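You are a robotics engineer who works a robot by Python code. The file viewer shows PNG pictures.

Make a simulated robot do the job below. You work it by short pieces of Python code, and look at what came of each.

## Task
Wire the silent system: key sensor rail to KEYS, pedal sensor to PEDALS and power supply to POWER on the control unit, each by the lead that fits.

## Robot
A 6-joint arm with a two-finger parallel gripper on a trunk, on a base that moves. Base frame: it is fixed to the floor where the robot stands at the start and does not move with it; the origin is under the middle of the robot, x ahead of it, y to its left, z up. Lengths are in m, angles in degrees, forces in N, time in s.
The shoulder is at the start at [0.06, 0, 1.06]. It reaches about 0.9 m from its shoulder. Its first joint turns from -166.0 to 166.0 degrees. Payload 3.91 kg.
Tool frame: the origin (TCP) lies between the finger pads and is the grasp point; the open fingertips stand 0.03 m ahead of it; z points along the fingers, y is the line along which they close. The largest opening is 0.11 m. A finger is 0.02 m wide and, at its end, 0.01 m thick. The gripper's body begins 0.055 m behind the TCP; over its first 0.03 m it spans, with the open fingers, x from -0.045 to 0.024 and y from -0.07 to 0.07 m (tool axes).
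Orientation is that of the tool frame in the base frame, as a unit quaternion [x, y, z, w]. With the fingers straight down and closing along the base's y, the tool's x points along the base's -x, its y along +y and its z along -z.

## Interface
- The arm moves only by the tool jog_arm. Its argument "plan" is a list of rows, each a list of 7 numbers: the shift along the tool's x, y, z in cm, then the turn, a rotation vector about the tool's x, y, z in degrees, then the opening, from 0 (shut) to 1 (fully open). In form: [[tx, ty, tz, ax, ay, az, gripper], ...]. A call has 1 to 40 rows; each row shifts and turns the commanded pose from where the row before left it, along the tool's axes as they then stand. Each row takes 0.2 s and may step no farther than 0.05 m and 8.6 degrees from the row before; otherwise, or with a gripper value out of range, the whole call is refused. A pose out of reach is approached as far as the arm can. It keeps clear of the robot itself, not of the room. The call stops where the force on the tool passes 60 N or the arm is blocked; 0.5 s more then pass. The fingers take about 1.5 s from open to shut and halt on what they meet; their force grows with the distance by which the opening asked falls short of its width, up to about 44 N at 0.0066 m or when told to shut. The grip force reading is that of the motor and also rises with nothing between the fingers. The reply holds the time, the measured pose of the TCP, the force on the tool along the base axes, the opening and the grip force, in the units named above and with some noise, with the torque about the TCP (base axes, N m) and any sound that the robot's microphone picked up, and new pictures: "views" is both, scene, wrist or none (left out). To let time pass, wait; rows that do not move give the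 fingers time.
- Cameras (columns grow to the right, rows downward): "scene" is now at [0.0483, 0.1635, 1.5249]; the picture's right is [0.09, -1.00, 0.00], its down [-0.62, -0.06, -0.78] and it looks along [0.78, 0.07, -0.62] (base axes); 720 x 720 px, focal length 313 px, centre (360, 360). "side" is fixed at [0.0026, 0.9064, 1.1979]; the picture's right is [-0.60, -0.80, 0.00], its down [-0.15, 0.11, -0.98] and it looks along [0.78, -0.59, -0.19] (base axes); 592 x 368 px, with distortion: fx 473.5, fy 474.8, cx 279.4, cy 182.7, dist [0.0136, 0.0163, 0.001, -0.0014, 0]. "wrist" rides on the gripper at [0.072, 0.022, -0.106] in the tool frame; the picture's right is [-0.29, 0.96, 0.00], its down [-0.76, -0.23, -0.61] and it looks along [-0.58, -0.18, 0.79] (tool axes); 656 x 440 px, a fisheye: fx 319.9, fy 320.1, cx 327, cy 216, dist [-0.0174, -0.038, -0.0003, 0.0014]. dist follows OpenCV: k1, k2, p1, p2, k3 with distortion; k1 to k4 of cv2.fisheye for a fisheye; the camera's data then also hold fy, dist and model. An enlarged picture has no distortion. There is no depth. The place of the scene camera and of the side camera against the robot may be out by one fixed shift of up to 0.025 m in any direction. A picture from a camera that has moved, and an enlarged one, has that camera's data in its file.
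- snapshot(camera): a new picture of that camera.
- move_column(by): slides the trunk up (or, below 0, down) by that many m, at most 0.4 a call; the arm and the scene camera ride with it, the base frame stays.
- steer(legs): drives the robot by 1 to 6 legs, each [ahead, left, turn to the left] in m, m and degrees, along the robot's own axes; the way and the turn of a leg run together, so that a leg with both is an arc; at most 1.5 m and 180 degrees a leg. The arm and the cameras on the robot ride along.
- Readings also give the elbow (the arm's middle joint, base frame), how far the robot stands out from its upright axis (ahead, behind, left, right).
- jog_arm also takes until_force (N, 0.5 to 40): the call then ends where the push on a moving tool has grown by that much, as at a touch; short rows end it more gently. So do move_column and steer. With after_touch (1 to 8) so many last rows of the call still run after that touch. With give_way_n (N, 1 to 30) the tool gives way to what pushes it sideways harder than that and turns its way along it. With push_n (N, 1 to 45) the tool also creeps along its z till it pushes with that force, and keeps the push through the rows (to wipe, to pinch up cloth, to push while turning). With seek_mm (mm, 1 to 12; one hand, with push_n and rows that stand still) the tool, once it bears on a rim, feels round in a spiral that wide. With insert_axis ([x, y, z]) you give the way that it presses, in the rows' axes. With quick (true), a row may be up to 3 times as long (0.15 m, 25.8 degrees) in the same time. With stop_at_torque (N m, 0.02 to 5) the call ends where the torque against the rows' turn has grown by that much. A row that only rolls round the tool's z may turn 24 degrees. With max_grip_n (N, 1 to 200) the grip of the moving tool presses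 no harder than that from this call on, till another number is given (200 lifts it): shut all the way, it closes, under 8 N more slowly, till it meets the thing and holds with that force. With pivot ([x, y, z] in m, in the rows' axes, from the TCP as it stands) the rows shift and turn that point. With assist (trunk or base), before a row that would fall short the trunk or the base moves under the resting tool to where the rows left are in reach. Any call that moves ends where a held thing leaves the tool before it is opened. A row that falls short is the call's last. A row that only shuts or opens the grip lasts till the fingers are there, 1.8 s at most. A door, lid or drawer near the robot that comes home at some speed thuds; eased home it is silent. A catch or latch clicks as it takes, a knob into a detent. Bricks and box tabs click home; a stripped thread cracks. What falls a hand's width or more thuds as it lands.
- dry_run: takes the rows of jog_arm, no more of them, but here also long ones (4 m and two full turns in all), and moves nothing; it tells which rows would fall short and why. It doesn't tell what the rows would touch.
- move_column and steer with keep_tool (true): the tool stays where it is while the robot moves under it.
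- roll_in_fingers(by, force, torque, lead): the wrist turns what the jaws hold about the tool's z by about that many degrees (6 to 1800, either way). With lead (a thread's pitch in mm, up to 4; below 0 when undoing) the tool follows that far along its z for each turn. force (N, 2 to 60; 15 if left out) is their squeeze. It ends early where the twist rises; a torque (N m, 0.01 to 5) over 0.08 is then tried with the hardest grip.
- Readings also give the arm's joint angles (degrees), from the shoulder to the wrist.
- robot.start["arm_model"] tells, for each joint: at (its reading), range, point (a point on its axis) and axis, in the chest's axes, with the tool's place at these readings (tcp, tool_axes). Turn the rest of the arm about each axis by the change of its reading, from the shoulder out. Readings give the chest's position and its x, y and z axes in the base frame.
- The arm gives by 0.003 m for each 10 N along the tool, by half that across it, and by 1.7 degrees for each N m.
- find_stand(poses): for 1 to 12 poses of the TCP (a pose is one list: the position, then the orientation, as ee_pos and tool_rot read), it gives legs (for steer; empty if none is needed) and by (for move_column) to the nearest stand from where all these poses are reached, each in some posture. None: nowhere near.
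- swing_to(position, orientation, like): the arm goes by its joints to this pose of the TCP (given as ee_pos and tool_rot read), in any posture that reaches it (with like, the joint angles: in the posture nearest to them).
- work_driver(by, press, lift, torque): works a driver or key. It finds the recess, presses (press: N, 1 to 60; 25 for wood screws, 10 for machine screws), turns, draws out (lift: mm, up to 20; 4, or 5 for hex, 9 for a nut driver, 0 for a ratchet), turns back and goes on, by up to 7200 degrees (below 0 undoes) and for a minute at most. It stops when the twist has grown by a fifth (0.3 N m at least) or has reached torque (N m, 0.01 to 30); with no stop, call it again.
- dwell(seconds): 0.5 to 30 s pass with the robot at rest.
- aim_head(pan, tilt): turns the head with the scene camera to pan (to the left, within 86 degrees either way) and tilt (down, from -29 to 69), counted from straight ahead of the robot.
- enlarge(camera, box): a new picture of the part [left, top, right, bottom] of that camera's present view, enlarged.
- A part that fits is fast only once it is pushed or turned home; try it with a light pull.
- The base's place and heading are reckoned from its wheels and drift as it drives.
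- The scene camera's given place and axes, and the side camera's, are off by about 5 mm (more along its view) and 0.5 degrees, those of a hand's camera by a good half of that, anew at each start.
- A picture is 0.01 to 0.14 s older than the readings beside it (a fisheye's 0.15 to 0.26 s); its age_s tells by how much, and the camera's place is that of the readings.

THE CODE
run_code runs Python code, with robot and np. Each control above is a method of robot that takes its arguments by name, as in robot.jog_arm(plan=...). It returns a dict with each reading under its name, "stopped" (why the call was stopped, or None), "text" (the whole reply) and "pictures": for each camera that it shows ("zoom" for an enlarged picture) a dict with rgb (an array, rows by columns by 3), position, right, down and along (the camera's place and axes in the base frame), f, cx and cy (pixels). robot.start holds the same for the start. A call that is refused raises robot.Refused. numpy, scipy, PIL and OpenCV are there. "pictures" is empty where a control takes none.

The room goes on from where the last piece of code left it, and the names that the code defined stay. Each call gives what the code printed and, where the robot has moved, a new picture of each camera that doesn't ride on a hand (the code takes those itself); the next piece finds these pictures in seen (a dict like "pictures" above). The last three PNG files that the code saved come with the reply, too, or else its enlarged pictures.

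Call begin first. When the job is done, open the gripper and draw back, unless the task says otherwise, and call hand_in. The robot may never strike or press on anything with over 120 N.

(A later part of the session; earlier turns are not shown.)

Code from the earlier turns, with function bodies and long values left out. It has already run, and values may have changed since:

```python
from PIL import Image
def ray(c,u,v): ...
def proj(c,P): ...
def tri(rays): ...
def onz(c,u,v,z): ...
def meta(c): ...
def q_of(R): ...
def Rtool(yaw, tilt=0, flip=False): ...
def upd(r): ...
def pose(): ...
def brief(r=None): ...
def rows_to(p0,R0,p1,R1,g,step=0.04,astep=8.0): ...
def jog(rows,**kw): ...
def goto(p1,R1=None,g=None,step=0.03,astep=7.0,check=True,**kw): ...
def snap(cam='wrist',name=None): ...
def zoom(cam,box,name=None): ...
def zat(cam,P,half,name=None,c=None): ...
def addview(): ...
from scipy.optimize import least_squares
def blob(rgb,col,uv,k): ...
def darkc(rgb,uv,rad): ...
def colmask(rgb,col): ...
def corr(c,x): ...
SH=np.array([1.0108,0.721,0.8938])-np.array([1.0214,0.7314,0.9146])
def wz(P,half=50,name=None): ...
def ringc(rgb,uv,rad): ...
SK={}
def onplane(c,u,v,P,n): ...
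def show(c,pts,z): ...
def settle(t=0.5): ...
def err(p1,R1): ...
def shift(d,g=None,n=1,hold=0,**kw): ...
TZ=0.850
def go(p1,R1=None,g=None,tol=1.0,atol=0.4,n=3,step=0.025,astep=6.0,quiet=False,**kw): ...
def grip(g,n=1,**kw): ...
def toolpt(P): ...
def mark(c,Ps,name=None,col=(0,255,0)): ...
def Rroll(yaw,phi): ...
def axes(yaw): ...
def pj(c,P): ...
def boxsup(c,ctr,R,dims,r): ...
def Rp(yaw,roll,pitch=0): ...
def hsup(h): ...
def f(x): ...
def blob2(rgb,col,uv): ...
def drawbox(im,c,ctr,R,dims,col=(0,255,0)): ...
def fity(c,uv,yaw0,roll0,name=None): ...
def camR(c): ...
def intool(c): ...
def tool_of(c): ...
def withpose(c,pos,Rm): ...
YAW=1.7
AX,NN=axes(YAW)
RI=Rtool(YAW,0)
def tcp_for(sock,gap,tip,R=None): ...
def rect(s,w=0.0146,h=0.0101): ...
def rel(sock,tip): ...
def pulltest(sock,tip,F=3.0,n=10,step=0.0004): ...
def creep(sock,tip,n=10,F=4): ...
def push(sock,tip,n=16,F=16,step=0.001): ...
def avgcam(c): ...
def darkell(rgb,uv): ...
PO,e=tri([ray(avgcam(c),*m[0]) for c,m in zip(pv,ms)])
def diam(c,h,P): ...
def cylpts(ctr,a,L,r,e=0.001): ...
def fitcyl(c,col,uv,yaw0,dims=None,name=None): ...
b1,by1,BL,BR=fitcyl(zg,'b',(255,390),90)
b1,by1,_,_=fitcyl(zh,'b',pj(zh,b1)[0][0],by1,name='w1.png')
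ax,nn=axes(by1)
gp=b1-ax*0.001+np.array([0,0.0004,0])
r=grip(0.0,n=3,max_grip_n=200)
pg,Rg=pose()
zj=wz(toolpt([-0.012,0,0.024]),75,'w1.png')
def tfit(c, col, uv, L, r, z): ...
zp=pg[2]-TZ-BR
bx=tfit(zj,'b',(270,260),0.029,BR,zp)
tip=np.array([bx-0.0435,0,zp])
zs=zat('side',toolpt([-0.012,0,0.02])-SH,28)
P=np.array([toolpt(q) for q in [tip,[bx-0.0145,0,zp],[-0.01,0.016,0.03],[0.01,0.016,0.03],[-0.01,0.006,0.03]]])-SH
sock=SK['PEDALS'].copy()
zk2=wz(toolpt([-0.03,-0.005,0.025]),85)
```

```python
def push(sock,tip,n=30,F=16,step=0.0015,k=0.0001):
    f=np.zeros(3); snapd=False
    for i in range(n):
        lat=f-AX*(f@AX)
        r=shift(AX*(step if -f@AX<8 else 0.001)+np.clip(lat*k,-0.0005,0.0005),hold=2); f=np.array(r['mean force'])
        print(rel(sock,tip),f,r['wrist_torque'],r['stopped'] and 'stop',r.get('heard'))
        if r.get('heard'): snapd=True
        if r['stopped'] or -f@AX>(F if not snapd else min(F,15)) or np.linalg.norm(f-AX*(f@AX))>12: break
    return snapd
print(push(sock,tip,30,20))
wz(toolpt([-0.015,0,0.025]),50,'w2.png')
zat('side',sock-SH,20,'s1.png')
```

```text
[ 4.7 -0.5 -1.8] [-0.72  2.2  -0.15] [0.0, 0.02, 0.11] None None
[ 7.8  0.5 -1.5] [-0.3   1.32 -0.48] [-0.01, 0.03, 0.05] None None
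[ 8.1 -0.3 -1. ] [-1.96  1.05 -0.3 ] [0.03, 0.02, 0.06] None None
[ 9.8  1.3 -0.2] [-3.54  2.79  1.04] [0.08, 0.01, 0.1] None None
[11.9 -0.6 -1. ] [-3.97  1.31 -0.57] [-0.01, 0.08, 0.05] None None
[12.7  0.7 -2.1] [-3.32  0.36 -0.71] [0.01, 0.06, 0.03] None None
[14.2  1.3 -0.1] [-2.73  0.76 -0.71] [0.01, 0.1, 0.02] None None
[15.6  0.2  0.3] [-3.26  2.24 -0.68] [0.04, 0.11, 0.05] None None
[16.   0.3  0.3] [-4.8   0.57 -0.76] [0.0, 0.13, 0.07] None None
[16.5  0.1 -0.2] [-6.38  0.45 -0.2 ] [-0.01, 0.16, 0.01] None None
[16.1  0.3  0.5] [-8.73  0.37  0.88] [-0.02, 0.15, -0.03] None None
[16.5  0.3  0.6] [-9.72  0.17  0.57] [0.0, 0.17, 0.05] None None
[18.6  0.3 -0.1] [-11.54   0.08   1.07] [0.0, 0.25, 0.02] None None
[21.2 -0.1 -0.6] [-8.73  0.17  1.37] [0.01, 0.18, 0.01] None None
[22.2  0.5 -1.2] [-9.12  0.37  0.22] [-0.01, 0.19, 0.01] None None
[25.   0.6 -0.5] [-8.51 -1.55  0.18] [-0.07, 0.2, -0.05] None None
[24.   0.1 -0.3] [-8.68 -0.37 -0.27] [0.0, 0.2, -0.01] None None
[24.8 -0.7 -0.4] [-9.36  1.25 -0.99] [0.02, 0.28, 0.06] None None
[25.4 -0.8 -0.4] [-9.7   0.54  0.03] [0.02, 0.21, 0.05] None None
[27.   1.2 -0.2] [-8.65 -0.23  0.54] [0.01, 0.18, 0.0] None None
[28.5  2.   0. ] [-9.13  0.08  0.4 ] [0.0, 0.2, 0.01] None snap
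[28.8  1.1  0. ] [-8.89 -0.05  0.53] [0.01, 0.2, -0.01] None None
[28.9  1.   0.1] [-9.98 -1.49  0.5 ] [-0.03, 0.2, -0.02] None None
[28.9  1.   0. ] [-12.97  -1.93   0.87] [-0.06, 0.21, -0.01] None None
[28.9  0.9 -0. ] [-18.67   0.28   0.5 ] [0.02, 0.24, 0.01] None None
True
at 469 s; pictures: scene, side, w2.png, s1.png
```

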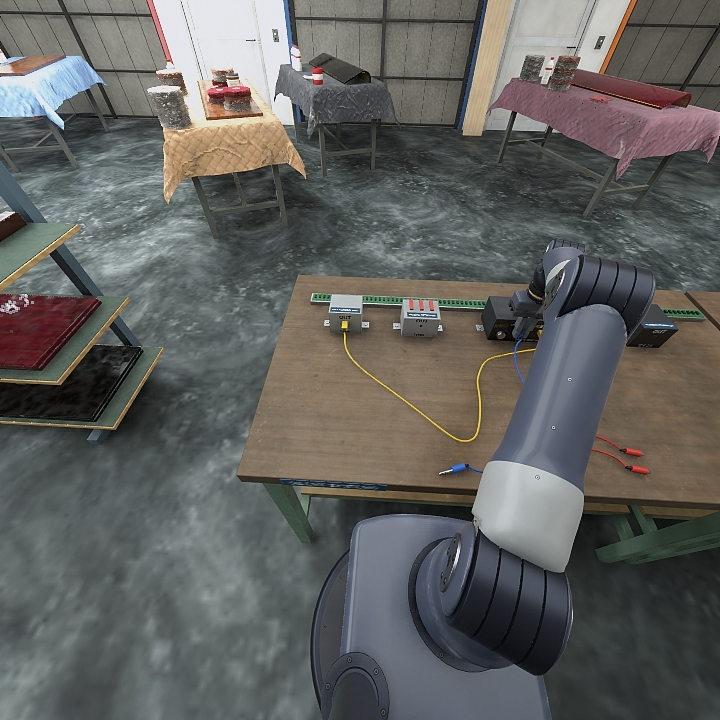

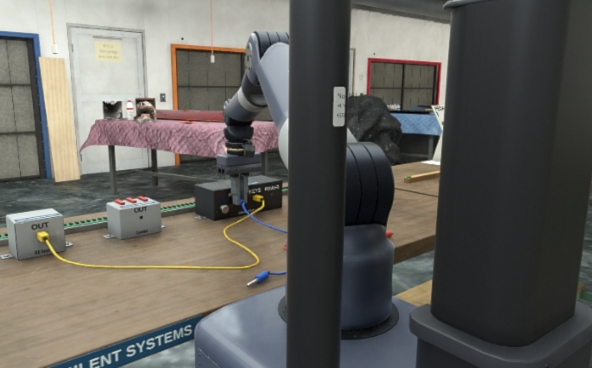

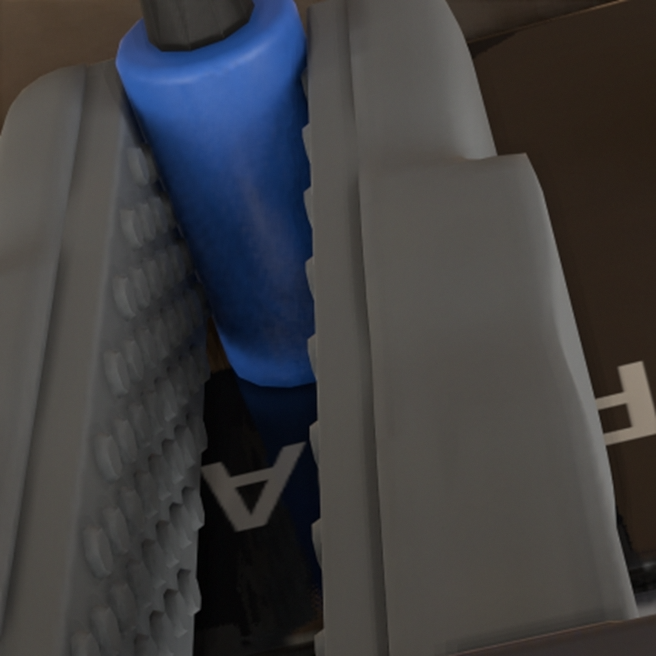

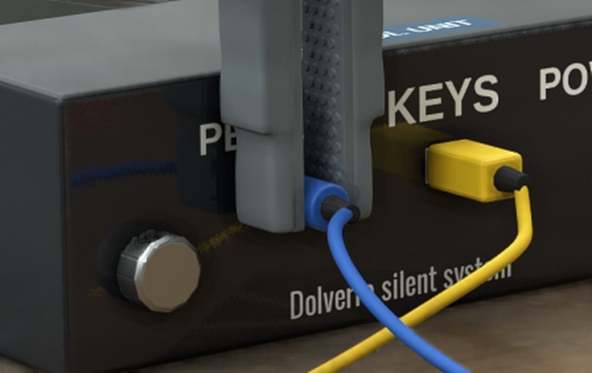

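```python
def finish(sock,tip,g=0.2):
    ok=pulltest(sock,tip,F=2.5,n=16,step=0.0008); print('holds',ok)
    shift(AX*0.001,hold=1); r=grip(g,n=3)
    go(pose()[0]-AX*0.005+[0,0,0.03],n=1,step=0.006)
    go(sock-AX*0.055+[0,0,0.075],Rtool(YAW,0),g=0.5,n=1,step=0.01); settle()
    wz(sock-AX*0.012,55,'w1.png')
finish(sock,tip)
zat('side',sock-SH,24,'s1.png')
go([0.88,0.30,1.0],Rtool(20,0),g=0.35,n=1)
go([0.645,0.44,0.95],Rtool(105,0),n=1); settle()
zg=wz([0.64,0.44,0.857],80); b2,by2,_,_=fitcyl(zg,'b',pj(zg,np.array([0.64,0.44,0.857]))[0][0],105,dims=(0.029,0.0069),name='w2.png')
```

```text
[28.9  0.9 -0. ] [-15.98  -0.19   0.49] None
[28.8  0.9 -0.1] [-13.09   0.29   0.63] None
[28.9  0.9 -0.1] [-10.93   0.51   0.42] None
[28.9  0.9 -0.1] [-10.77   0.33   0.65] None
[28.9  1.   0. ] [-6.04 -0.27  0.18] None
[28.9  1.   0.1] [-3.98 -0.07 -0.8 ] None
[28.8  1.   0.1] [-2.86  0.14 -0.31] None
[28.8  1.   0.1] [ 2.36  0.24 -2.94] None
[28.8  1.   0.2] [ 2.64  0.79 -1.58] None
holds True
grip 0.022 0.1 [0.0, 0.1, 0.0] [1.0116, 0.2451, 0.9203]
at [1.0071 0.244  0.9488] it 0 err [ 0.5 -1.  -1.5] [0. 0. 0.] F [0.2, 0.2, 0.0] w 0.022 J [21.2, 61.6, 0.0, 41.4, 0.2, 76.7, -23.1]
at [0.9734 0.2432 0.9708] it 0 err [ 0.5 -0.3  1.1] [ 0.12 -0.11  0.25] F [0.4, -0.6, 0.0] w 0.0552 J [22.4, 54.6, 0.0, 51.0, 0.2, 74.2, -24.4]
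at [0.8816 0.3003 1.0006] it 0 err [1.6 0.3 0.6] [-0.13  0.09 -0.55] F [0.5, -0.8, -0.7] w 0.038 J [20.2, 36.7, 0.0, 77.3, -0.2, 66.1, -39.6]
at [0.6438 0.4403 0.9513] it 0 err [-1.2  0.3  1.3] [0.32 0.04 0.11] F [-0.4, 0.2, 0.7] w 0.038 J [7.8, 7.8, 0.0, 130.1, 0.3, 42.0, -113.2]
cyl [0.6392 0.4435 0.8569] yaw 111.3 L 0.029 r 0.0069 rms 0.79
at 488 s; pictures: scene, side, w1.png, s1.png, w2.png
```

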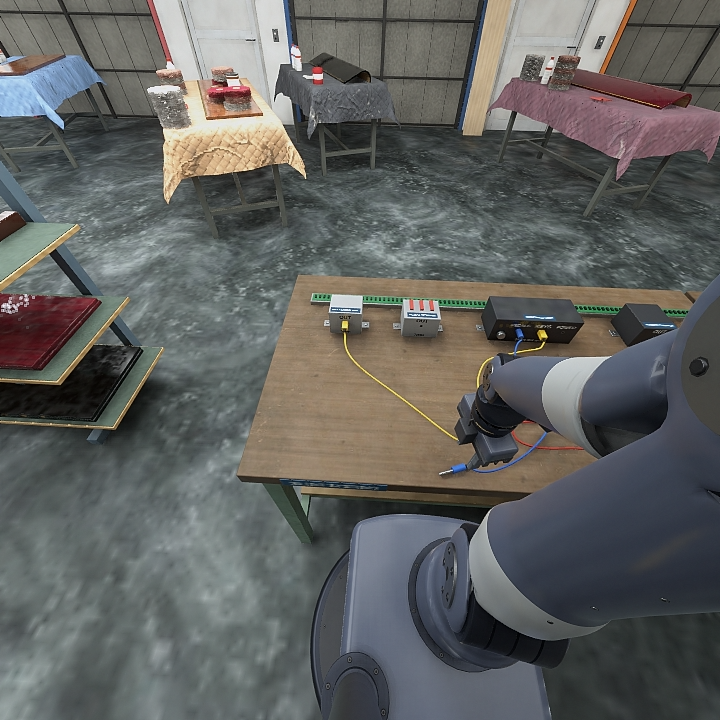

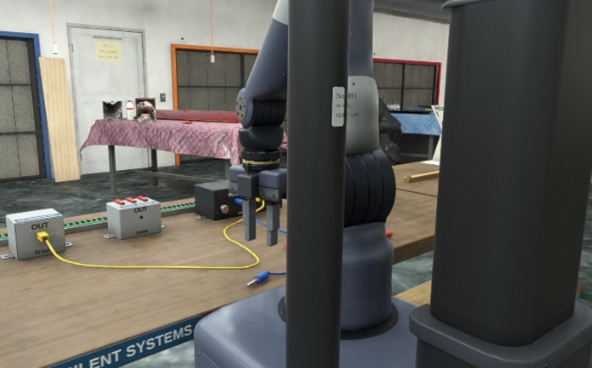

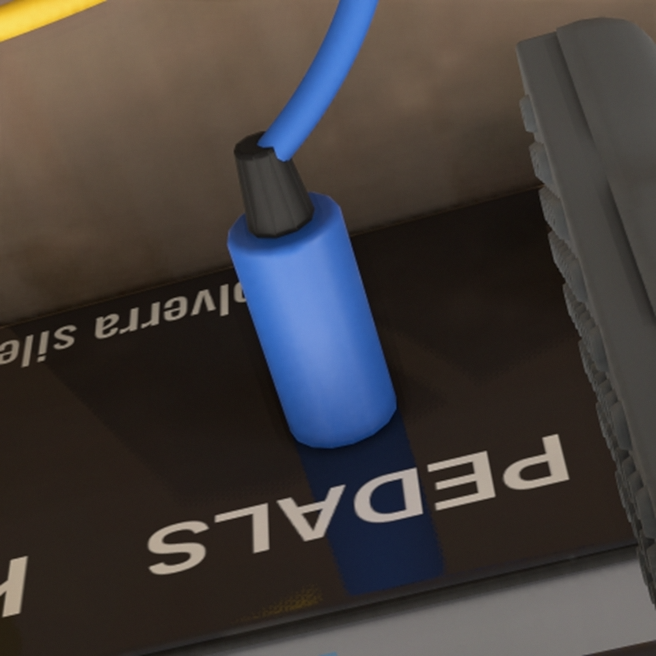

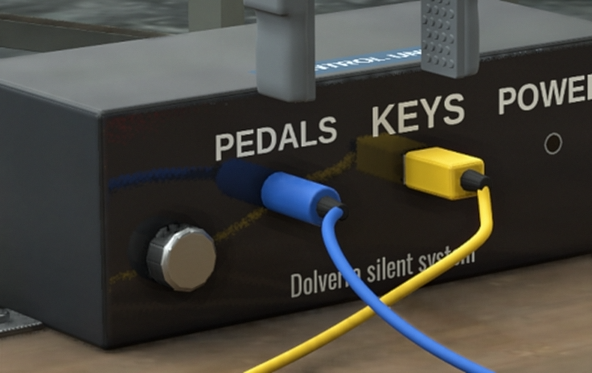

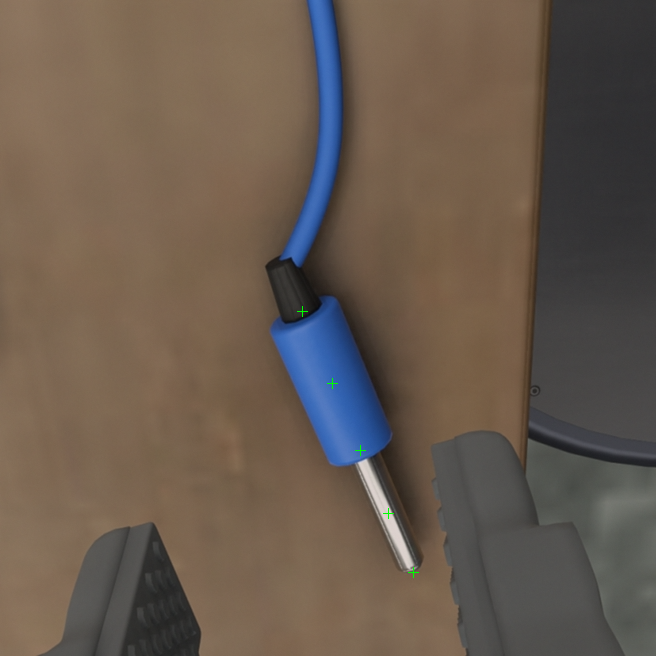

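```python
def pickcyl(b,by,col,L,r,back=0.001,g=0.26):
    go([b[0],b[1],0.905],Rtool(by,0),g=g,n=2,step=0.01); settle()
    zh=wz(b+axes(by)[0]*0.006,70); b2,by,_,_=fitcyl(zh,col,pj(zh,b)[0][0],by,dims=(L,r),name='w0.png')
    b=(b+b2)/2; gp=b-axes(by)[0]*back
    go([gp[0],gp[1],0.884],Rtool(by,0),step=0.005,tol=0.9,n=3)
    rr=shift([0,0,-0.007],n=9,until_force=2.0); print(rr['ee_pos'])
    assert rr['ee_pos'][2]<0.8825
    shift([0,0,0.001],hold=1)
    grip(0.0,max_grip_n=15); grip(0.0,n=3,max_grip_n=200); pg,Rg=pose()
    go(pg+[0,0,0.04],n=1,step=0.008); settle()
    zj=wz(toolpt([-0.008,0,0.024]),70,'w1.png')
    zp=0.031-r+0.0003
    bx=tfit(zj,col,pj(zj,toolpt([0.003,-0.002,zp-0.004]))[0][0],L,r,zp)
    return bx,zp,pg
bx,zp,pg=pickcyl(b2,by2,'b',0.029,0.0069)
tip=np.array([bx-0.0435,0,zp]); print(tip,pg)
go([0.72,0.44,0.95],Rtool(70,0),n=1,step=0.012,astep=4); settle()
zs=zat('side',toolpt([-0.012,0,0.02])-SH,28)
P=np.array([toolpt(q) for q in [tip,[bx-0.0145,0,zp],[-0.01,0.016,0.03],[0.01,0.016,0.03],[-0.01,0.006,0.03]]])-SH
print(pj(zs,P)[0]); mark(zs,P,'s0.png')
```

```text
at [0.6387 0.4437 0.9034] it 1 err [-0.5  0.2 -1.6] [-0.44  0.16  0.03] F [-0.4, -1.0, 0.5] w 0.0279 J [6.7, 17.4, 0.0, 133.4, -0.6, 29.2, -117.6]
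cyl [0.6399 0.442  0.8569] yaw 111.4 L 0.029 r 0.0069 rms 1.12
at [0.6386 0.4416 0.8825] it 2 err [-1.3 -0.2 -1.5] [0.19 0.28 0.  ] F [-0.2, -0.7, -0.5] w 0.0279 J [7.5, 22.4, 0.0, 133.8, 0.3, 24.0, -119.3]
STOPPED stopped in row 5: the force on the tool changed by as much as was asked; the commanded pose now lies on the row's line, as far along as the tool got
[0.641, 0.4408, 0.879]
grip 0.0126 12.5 [0.6, 0.5, 0.1] [0.6397, 0.4414, 0.8825]
grip 0.0119 39.5 [0.1, -0.3, 0.2] [0.6399, 0.4416, 0.8825]
at [0.6392 0.4421 0.9225] it 0 err [-0.7  0.5  0. ] [0. 0. 0.] F [0.8, 0.4, 0.2] w 0.0119 J [7.5, 13.3, 0.0, 132.2, 0.0, 34.8, -118.9]
body centre x [0.0002] [-4.9416  5.9281]
[-0.0433  0.      0.0244] [0.6399 0.4416 0.8825]
at [0.7187 0.4399 0.9498] it 0 err [-1.3 -0.1 -0.2] [-0.09 -0.07  0.3 ] F [0.6, 0.0, -0.4] w 0.0119 J [5.8, 18.1, 0.0, 117.4, 0.0, 44.4, -76.0]
[[181.5471 208.752 ]
 [284.9801 199.9125]
 [312.452  234.1028]
 [383.4833 227.791 ]
 [304.972  223.9191]]
at 504 s; pictures: scene, side, w0.png, w1.png, s0.png
```

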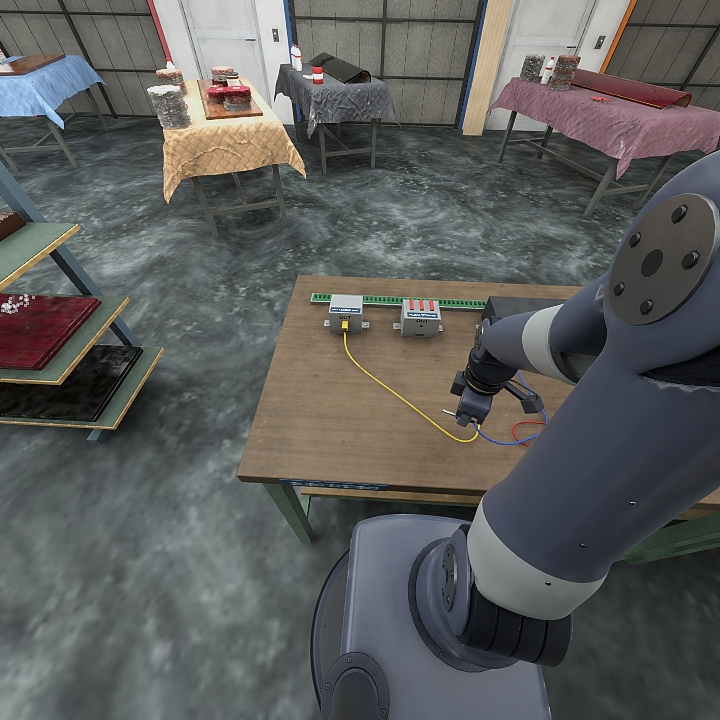

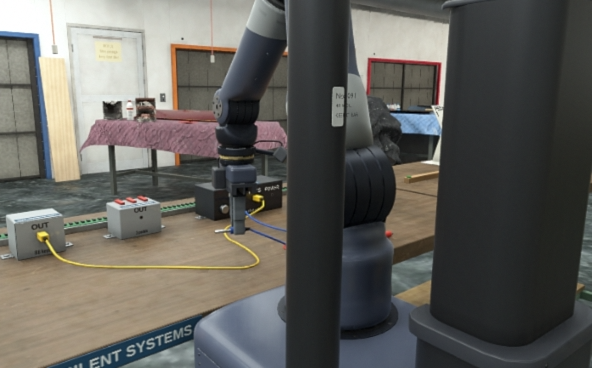

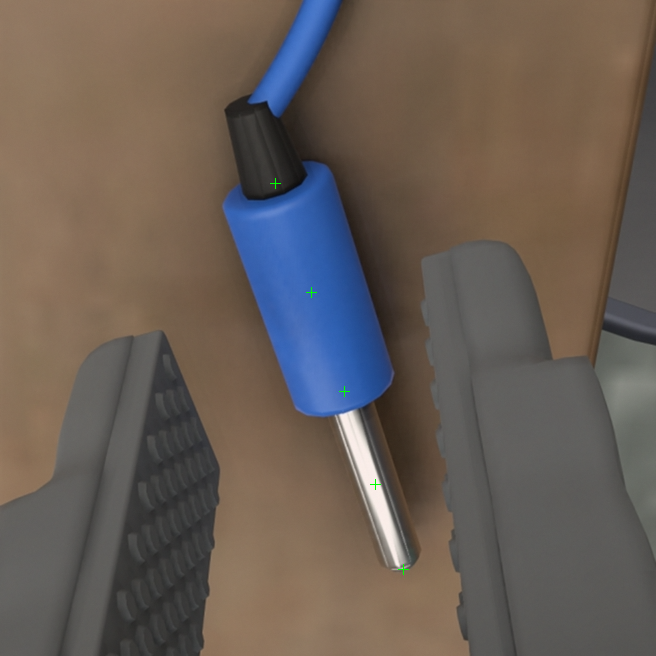

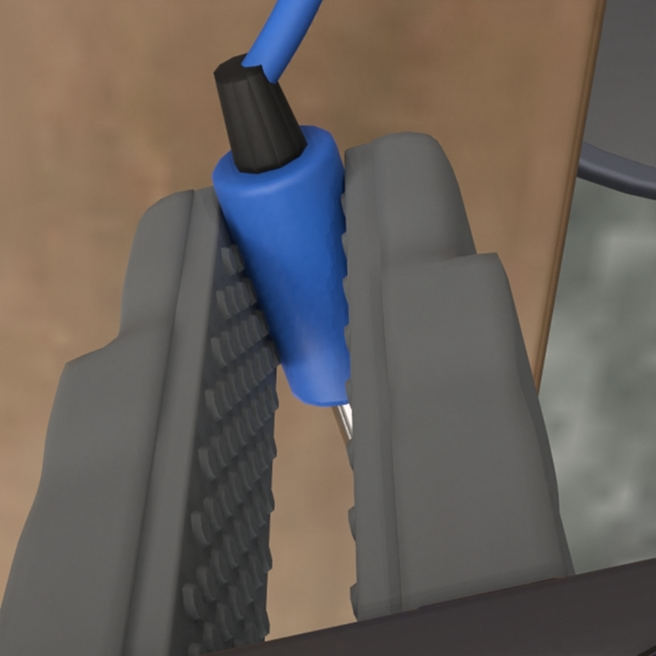

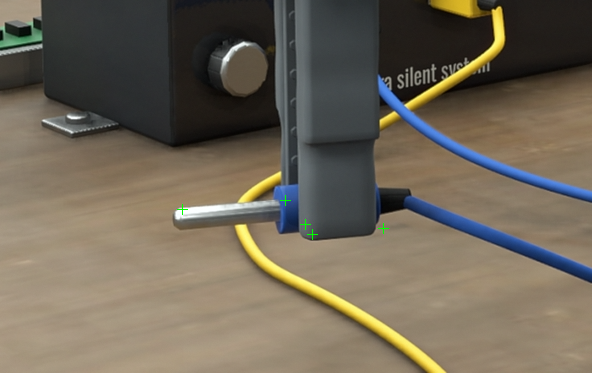

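```python
tip=np.array([-0.0438,0,0.0253]); sock=PO.copy(); sock[2]=0.8946
go([0.84,0.48,0.96],Rtool(25,0),n=1,step=0.012,astep=4)
go(tcp_for(sock,0.03,tip),RI,n=1,step=0.01,astep=4)
go(tcp_for(sock,0.006,tip),RI,n=3,step=0.006,tol=0.8); settle()
zat('side',sock-SH,20,'s0.png')
creep(sock,tip,6)
zat('side',sock-SH,20,'s1.png')
zat('scene',sock-SH,22,'a.png')
```

```text
at [0.8422 0.4793 0.9597] it 0 err [ 2.2 -0.7 -0.3] [ 0.25 -0.06  0.07] F [0.5, 1.0, 0.0] w 0.0119 J [-1.2, 31.5, 0.0, 94.4, 0.3, 54.1, -24.1]
at [0.9432 0.5103 0.9208] it 0 err [-0.4  2.3  0.9] [-0.23 -0.   -0.1 ] F [-0.8, -0.1, -0.3] w 0.0119 J [-4.4, 47.9, 0.0, 73.3, -0.2, 58.8, 2.8]
at [0.9677 0.5082 0.9189] it 2 err [ 0.1 -0.6 -1. ] [ 0.12 -0.11  0.02] F [0.6, 0.5, 0.1] w 0.0119 J [-3.9, 51.0, 0.0, 67.5, 0.3, 61.2, 2.0]
[-3.5 -1.3  1.2] [-0.24, 0.05, 0.02] None None
[-0.5 -0.9  0.6] [0.29, -0.47, -0.2] None None
[ 1.6 -1.7  1.2] [-0.23, 0.45, -0.24] None None
[ 1.  -0.2 -0.3] [-0.04, 0.52, -0.25] None None
[ 4.2 -1.   0.1] [-1.07, 1.82, -1.92] None None
[5.4 0.7 0.9] [-1.63, 1.57, -2.8] None None
at 520 s; pictures: scene, side, s0.png, s1.png, a.png
```

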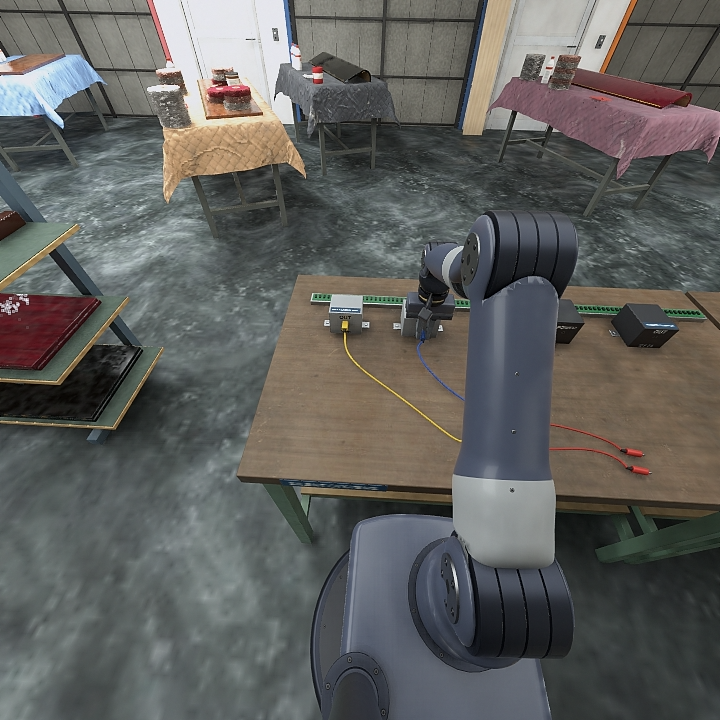

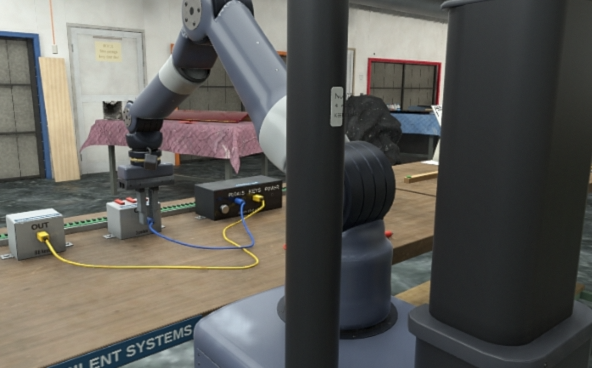

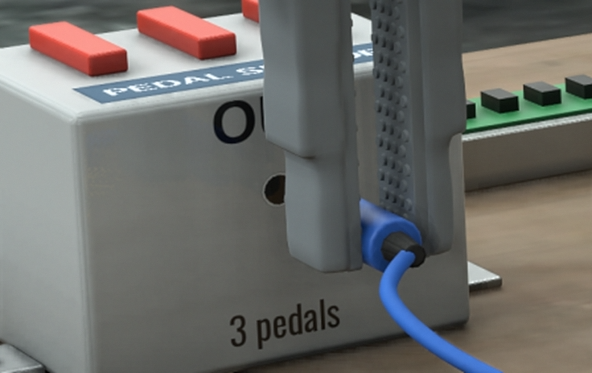

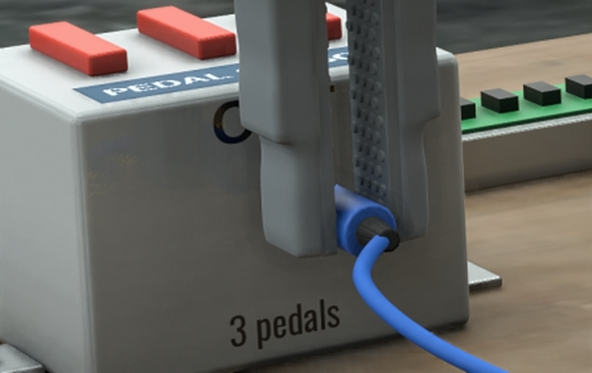

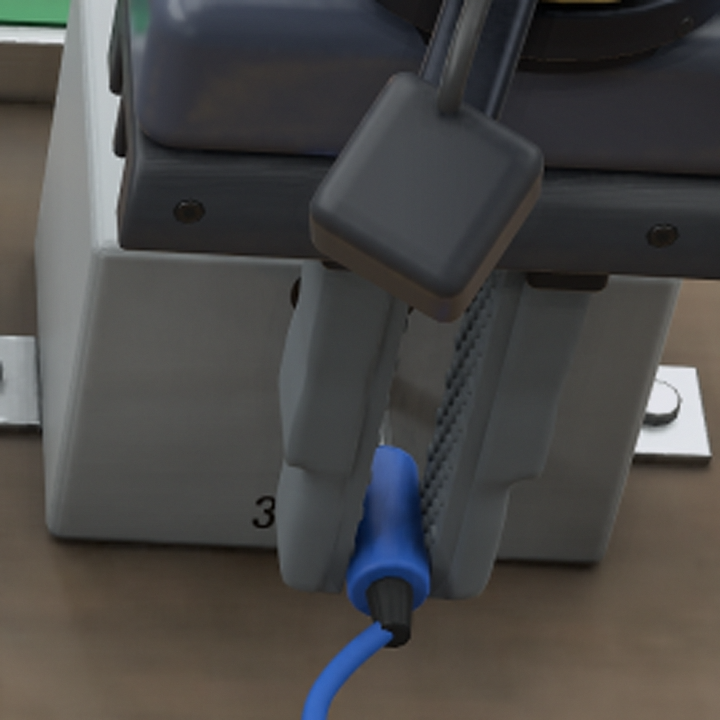

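```python
shift(NN*0.0003+[0,0,-0.0007])
sn=push(sock,tip,32,20); print(sn)
if sn:
    finish(sock,tip)
    zat('side',sock-SH,24,'s1.png')
```

```text
[ 7.8 -0.8  0.9] [-0.97  1.59 -1.34] [0.04, 0.07, 0.08] None None
[10.3 -0.5 -0.8] [-0.85  0.95 -0.71] [-0.01, 0.02, 0.01] None None
[10.8 -0.4 -0.8] [-2.21  1.02 -0.28] [0.03, 0.04, 0.07] None None
[11.7 -0.1 -0.1] [-2.86 -0.72 -0.03] [-0.04, 0.05, -0.04] None None
[13.7 -0.1 -0.2] [-3.51  0.19 -0.27] [-0.05, 0.03, -0.01] None None
[14.2  0.9 -0.3] [-2.85  0.61  0.  ] [0.05, 0.07, 0.06] None None
[17.3 -0.1 -0.3] [-3.22  1.15  1.58] [0.05, 0.0, 0.02] None None
[17.4  0.3  1. ] [-3.81  1.08  0.38] [-0.02, 0.08, 0.07] None None
[17.8  0.2  1.1] [-4.78  1.24  0.02] [0.05, 0.08, 0.03] None None
[18.6  0.3 -0.2] [-7.02 -0.72 -0.04] [0.0, 0.13, 0.0] None None
[19.2 -1.1  0.2] [-9.64  0.12  0.37] [0.0, 0.21, 0.05] None None
[19.5 -1.1  0.1] [-10.36   0.99   0.79] [0.01, 0.19, 0.03] None None
[20.8 -0.1 -0.8] [-12.19  -1.32   1.3 ] [-0.01, 0.21, -0.01] None None
[22.2  0.1 -0.3] [-9.29  0.09  0.35] [0.0, 0.25, 0.09] None None
[24.1 -0.2  0.5] [-9.56  0.57  0.63] [0.02, 0.16, 0.05] None None
[25.8  0.6 -0.3] [-8.96 -0.84  0.39] [-0.03, 0.19, -0.02] None None
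[25.8  0.7 -0.5] [-9.97 -1.21 -0.83] [-0.05, 0.21, -0.03] None None
[27.9  1.2 -0.4] [-9.57  0.34  0.29] [0.0, 0.18, 0.04] None None
[28.   1.3 -0.4] [-9.77 -0.55 -1.32] [-0.03, 0.23, 0.0] None None
[27.1  1.1 -0.6] [-10.21  -1.27  -0.92] [-0.04, 0.26, 0.01] None None
[29.6  0.2  0.1] [-9.51 -1.13 -0.02] [-0.06, 0.18, -0.02] None snap
[30.7 -1.1 -0.3] [-9.8  -0.87 -0.08] [-0.03, 0.18, 0.01] None None
[30.8 -1.1 -0.3] [-13.51  -1.16   0.65] [-0.06, 0.22, 0.0] None None
[30.8 -1.1 -0.3] [-16.06   0.16   1.35] [0.0, 0.24, 0.04] None None
True
[30.9 -1.1 -0.3] [-16.47   0.29   1.46] None
[30.8 -1.1 -0.3] [-13.86  -1.53   0.71] None
[30.9 -1.2 -0.2] [-10.7   -1.26   0.48] None
[30.8 -1.2 -0.2] [-7.97  0.74  0.2 ] None
[30.8 -1.1 -0.2] [-5.83  1.11  0.06] None
[30.8 -1.2 -0.2] [-3.13  1.52 -0.28] None
[30.9 -1.1 -0.2] [ 0.07 -0.3  -3.39] None
[30.9 -1.2 -0.1] [ 2.56 -1.24 -2.59] None
holds True
grip 0.022 0.1 [-0.9, -0.4, -0.8] [1.0046, 0.5087, 0.9201]
at [0.9982 0.5092 0.9505] it 0 err [-1.4  0.6  0.4] [0. 0. 0.] F [0.1, -0.6, -0.8] w 0.022 J [-3.8, 53.1, 0.0, 57.6, 0.1, 69.4, 2.1]
at [0.9631 0.5076 0.968 ] it 0 err [ 0.7 -1.  -1.6] [ 0.11  0.23 -0.21] F [-0.1, -0.1, -0.1] w 0.0549 J [-4.0, 46.5, 0.0, 66.3, 0.1, 67.3, 2.3]
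at 550 s; pictures: scene, side, w1.png, s1.png
```

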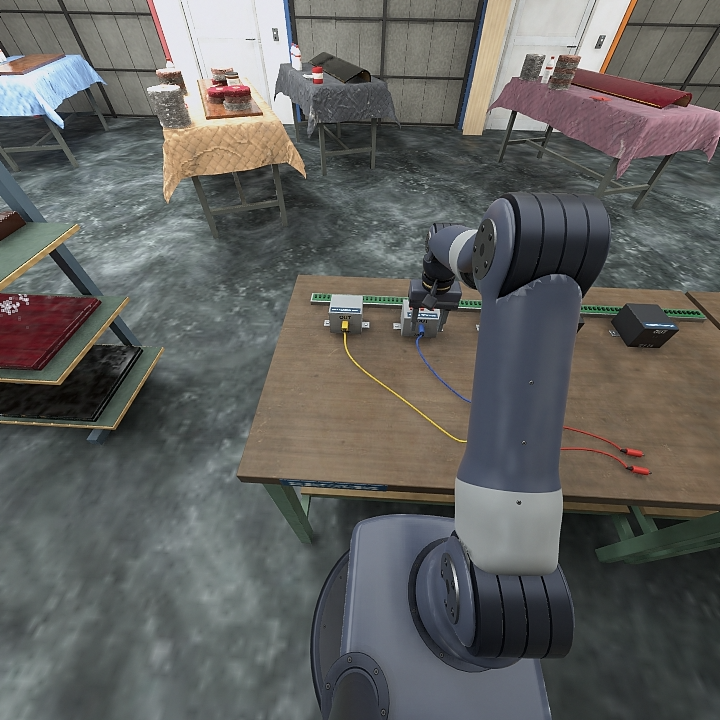

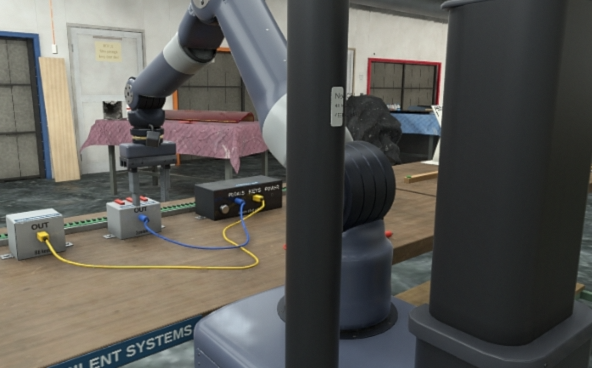

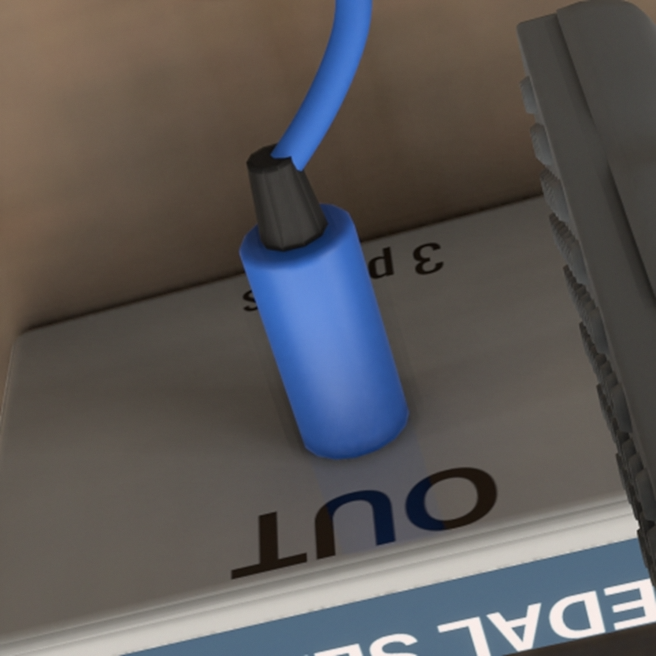

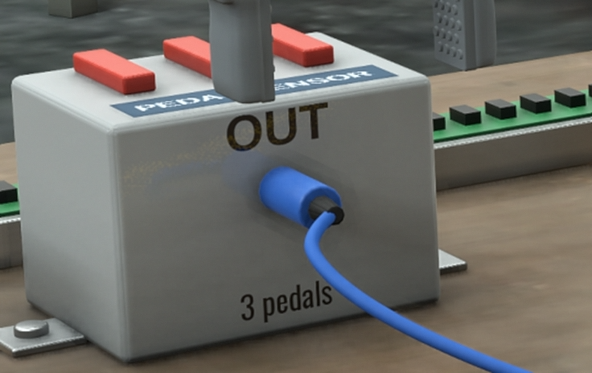

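```python
go([0.80,0.45,1.10],Rtool(0,0),g=0.8,n=1)
r=upd(robot.steer(legs=[[0.0,-0.38,0]])); print(r['stopped'],r['robot x, y, heading'],r['ee_pos'])
r=upd(robot.aim_head(pan=-5,tilt=50))
PW=SK['POWER'].copy(); PS=np.array([1.038,-0.10,0.8946])
qv=[]
for p,yaw,tilt in [([0.975,0.125,0.97],0,0),([0.96,0.16,0.975],-30,20),([0.96,0.085,0.965],30,15),([0.985,0.125,0.945],1.7,0)]:
    go(p,Rtool(yaw,tilt),g=0.55,n=1); settle(); c=wz(PW,50); c['rd']=pose(); qv.append(c)
Image.fromarray(np.vstack([np.hstack([mark(c,[PW]) for c in qv[:2]]),np.hstack([mark(c,[PW]) for c in qv[2:]])])).save('m.png')
go([0.95,0.05,1.0],Rtool(0,0),n=1)
go([0.96,-0.10,0.99],Rtool(0,0),n=1); settle(); c=wz(PS,90,'w1.png'); qs=[c]; c['rd']=pose()
```

```text
at [0.7988 0.4523 1.1016] it 0 err [-1.2  2.3  1.6] [ 0.11 -0.34  0.11] F [-0.1, 0.6, 0.0] w 0.0881 J [2.8, 13.8, 0.0, 90.8, 0.1, 75.1, -3.0]
None [0.3599, 0.0868, -0.5] [0.7965, 0.0694, 1.102]
at [0.9737 0.1265 0.9691] it 0 err [-1.3  1.5 -0.9] [ 0.   -0.11 -0.34] F [-0.5, 0.6, 0.4] w 0.0608 J [-4.1, 48.4, 0.0, 62.6, 0.0, 68.9, 3.9]
at [0.9616 0.1595 0.9762] it 0 err [ 1.6 -0.5  1.2] [ 0.07 -0.27  0.49] F [0.6, 0.3, 0.5] w 0.0608 J [-12.5, 40.0, 0.0, 79.0, -18.0, 47.0, 52.3]
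at [0.9601 0.084  0.9654] it 0 err [ 0.1 -1.   0.4] [ 0.3   0.33 -0.02] F [-0.3, -0.3, -1.0] w 0.0608 J [3.5, 41.3, 0.0, 77.8, 11.3, 49.3, -40.3]
at [0.9835 0.1273 0.9461] it 0 err [-1.5  2.3  1.1] [-0.23 -0.23 -0.21] F [0.0, -0.5, 0.5] w 0.0608 J [-4.1, 51.6, 0.0, 61.4, -0.3, 66.8, 2.3]
at [0.9507 0.0453 0.9971] it 0 err [ 0.7 -4.7 -2.9] [0.11 0.23 0.23] F [0.5, 0.2, -0.6] w 0.0608 J [4.3, 43.1, 0.0, 66.8, 0.2, 70.2, -4.9]
at [ 0.958  -0.0954  0.989 ] it 0 err [-2.   4.6 -1. ] [ 0.23 -0.23 -0.34] F [-0.3, 0.1, 0.4] w 0.0608 J [18.6, 49.0, 0.0, 57.8, 0.3, 73.0, -18.8]
at 572 s; pictures: scene, side, m.png, w1.png
```

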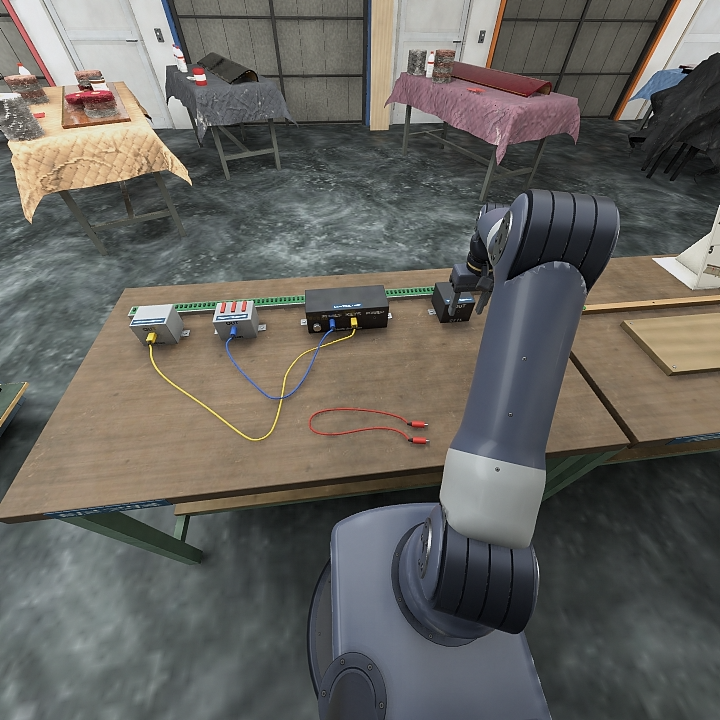

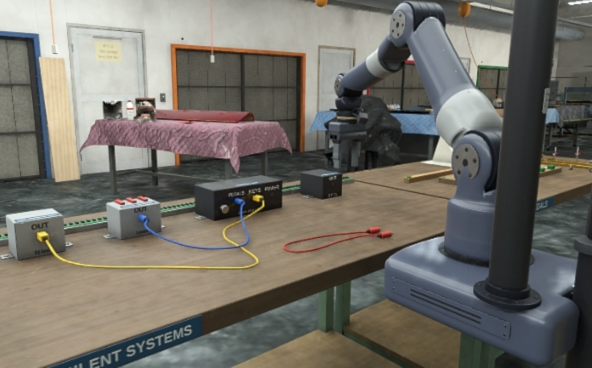

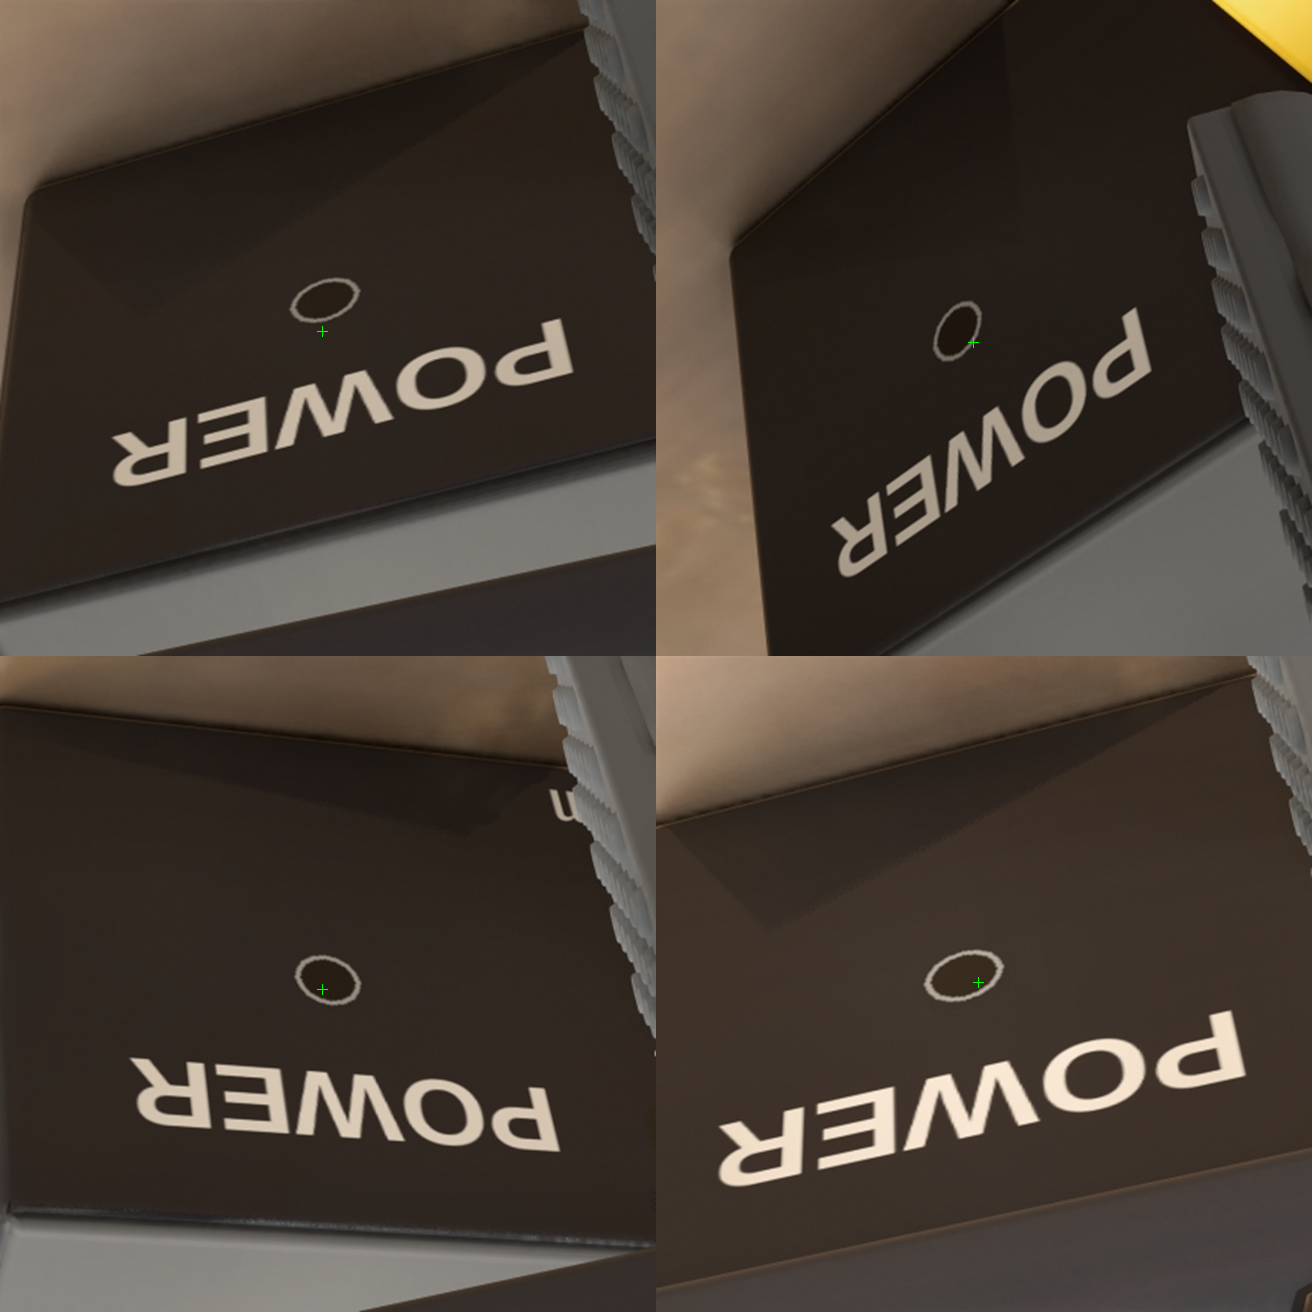

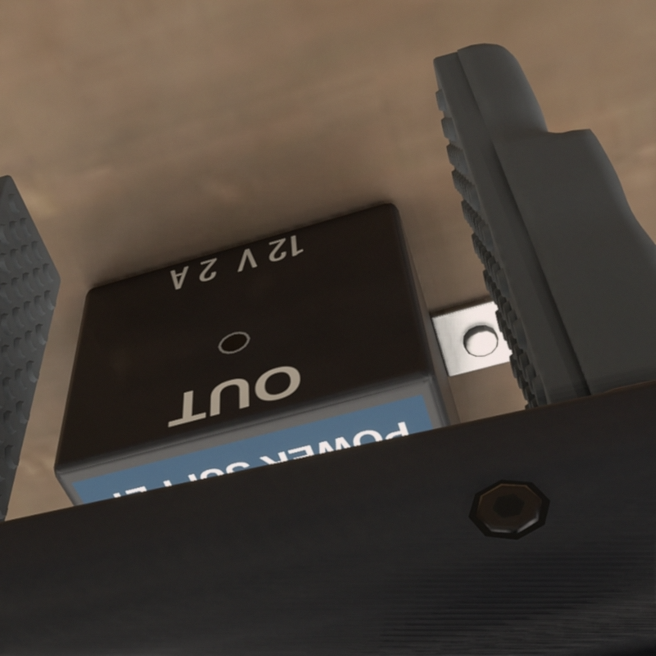

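```python
ms=[ringc(c['rgb'],uv,46)[0] for c,uv in zip(qv,[(325,300),(301,331),(328,324),(308,319)])]; print(np.round(ms,1))
PW,e=tri([ray(avgcam(c),*m) for c,m in zip(qv,ms)]); print('POWER',PW,e)
m0=ringc(qs[0]['rgb'],(234,342),22)[0]; PS=onz(avgcam(qs[0]),*m0,0.8946); print(PS)
ms=[m0]
for p,yaw,tilt in [([-0.07,0.035,0.08],-30,20),([-0.07,-0.04,0.07],30,15),([-0.046,0,0.05],1.7,0)]:
    go(PS+p,Rtool(yaw,tilt),n=1); settle(); c=wz(PS,50); c['rd']=pose(); qs.append(c)
    ms.append(ringc(c['rgb'],pj(c,PS)[0][0],62)[0])
print(np.round(ms,1))
PS,e=tri([ray(avgcam(c),*m) for c,m in zip(qs,ms)]); print('PSU',PS,e,'yaw',np.degrees(np.arctan2(PS[0]-PW[0],PW[1]-PS[1])))
Image.fromarray(np.hstack([mark(c,[PS]) for c in qs[1:]])).save('m.png')
go([0.90,-0.05,1.0],Rtool(-20,0),g=0.35,n=1)
go([0.71,0.065,0.95],Rtool(-90,0),n=1); settle()
zg=wz([0.695,0.065,0.857],85,'w2.png')
```

```text
[[324.5 299.8]
 [300.9 330.8]
 [327.4 323.8]
 [307.5 319.4]]
POWER [1.0286 0.1258 0.8943] [1.48, 0.21, 0.73, 0.93]
[ 1.0353 -0.1201  0.8946]
at [ 0.9664 -0.0871  0.9739] it 0 err [ 1.1 -2.  -0.7] [0.04 0.32 0.21] F [-0.3, 0.9, -0.1] w 0.0608 J [15.8, 42.0, 0.0, 75.5, -6.8, 43.2, 17.5]
at [ 0.9665 -0.1615  0.968 ] it 0 err [ 1.2 -1.4  3.4] [-0.31 -0.42 -0.25] F [-0.6, 0.2, 0.3] w 0.0608 J [28.5, 51.2, 0.0, 59.1, 14.4, 62.0, -64.9]
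at [ 0.9893 -0.1187  0.9426] it 0 err [-0.   1.4 -2. ] [-0.    0.11 -0.1 ] F [1.4, 0.7, 0.5] w 0.0608 J [19.6, 58.2, 0.0, 49.0, -0.2, 72.8, -21.6]
[[233.6 342.3]
 [322.8 341.3]
 [327.4 338.3]
 [323.4 339. ]]
PSU [ 1.0358 -0.1198  0.8947] [0.56, 0.5, 0.54, 0.26] yaw 1.67952624314071
at [ 0.8984 -0.0479  1.0021] it 0 err [-1.6  2.1  2.1] [-0.13 -0.09 -0.15] F [0.5, 0.0, -0.4] w 0.0391 J [15.7, 37.9, 0.0, 75.0, -0.1, 66.9, 4.1]
at [0.7082 0.0629 0.9496] it 0 err [-1.8 -2.1 -0.4] [-0.24 -0.08 -0.  ] F [-0.1, 0.2, 0.5] w 0.0391 J [4.9, 16.9, 0.0, 119.0, -0.2, 44.1, 84.7]
at 586 s; pictures: scene, side, m.png, w2.png
```

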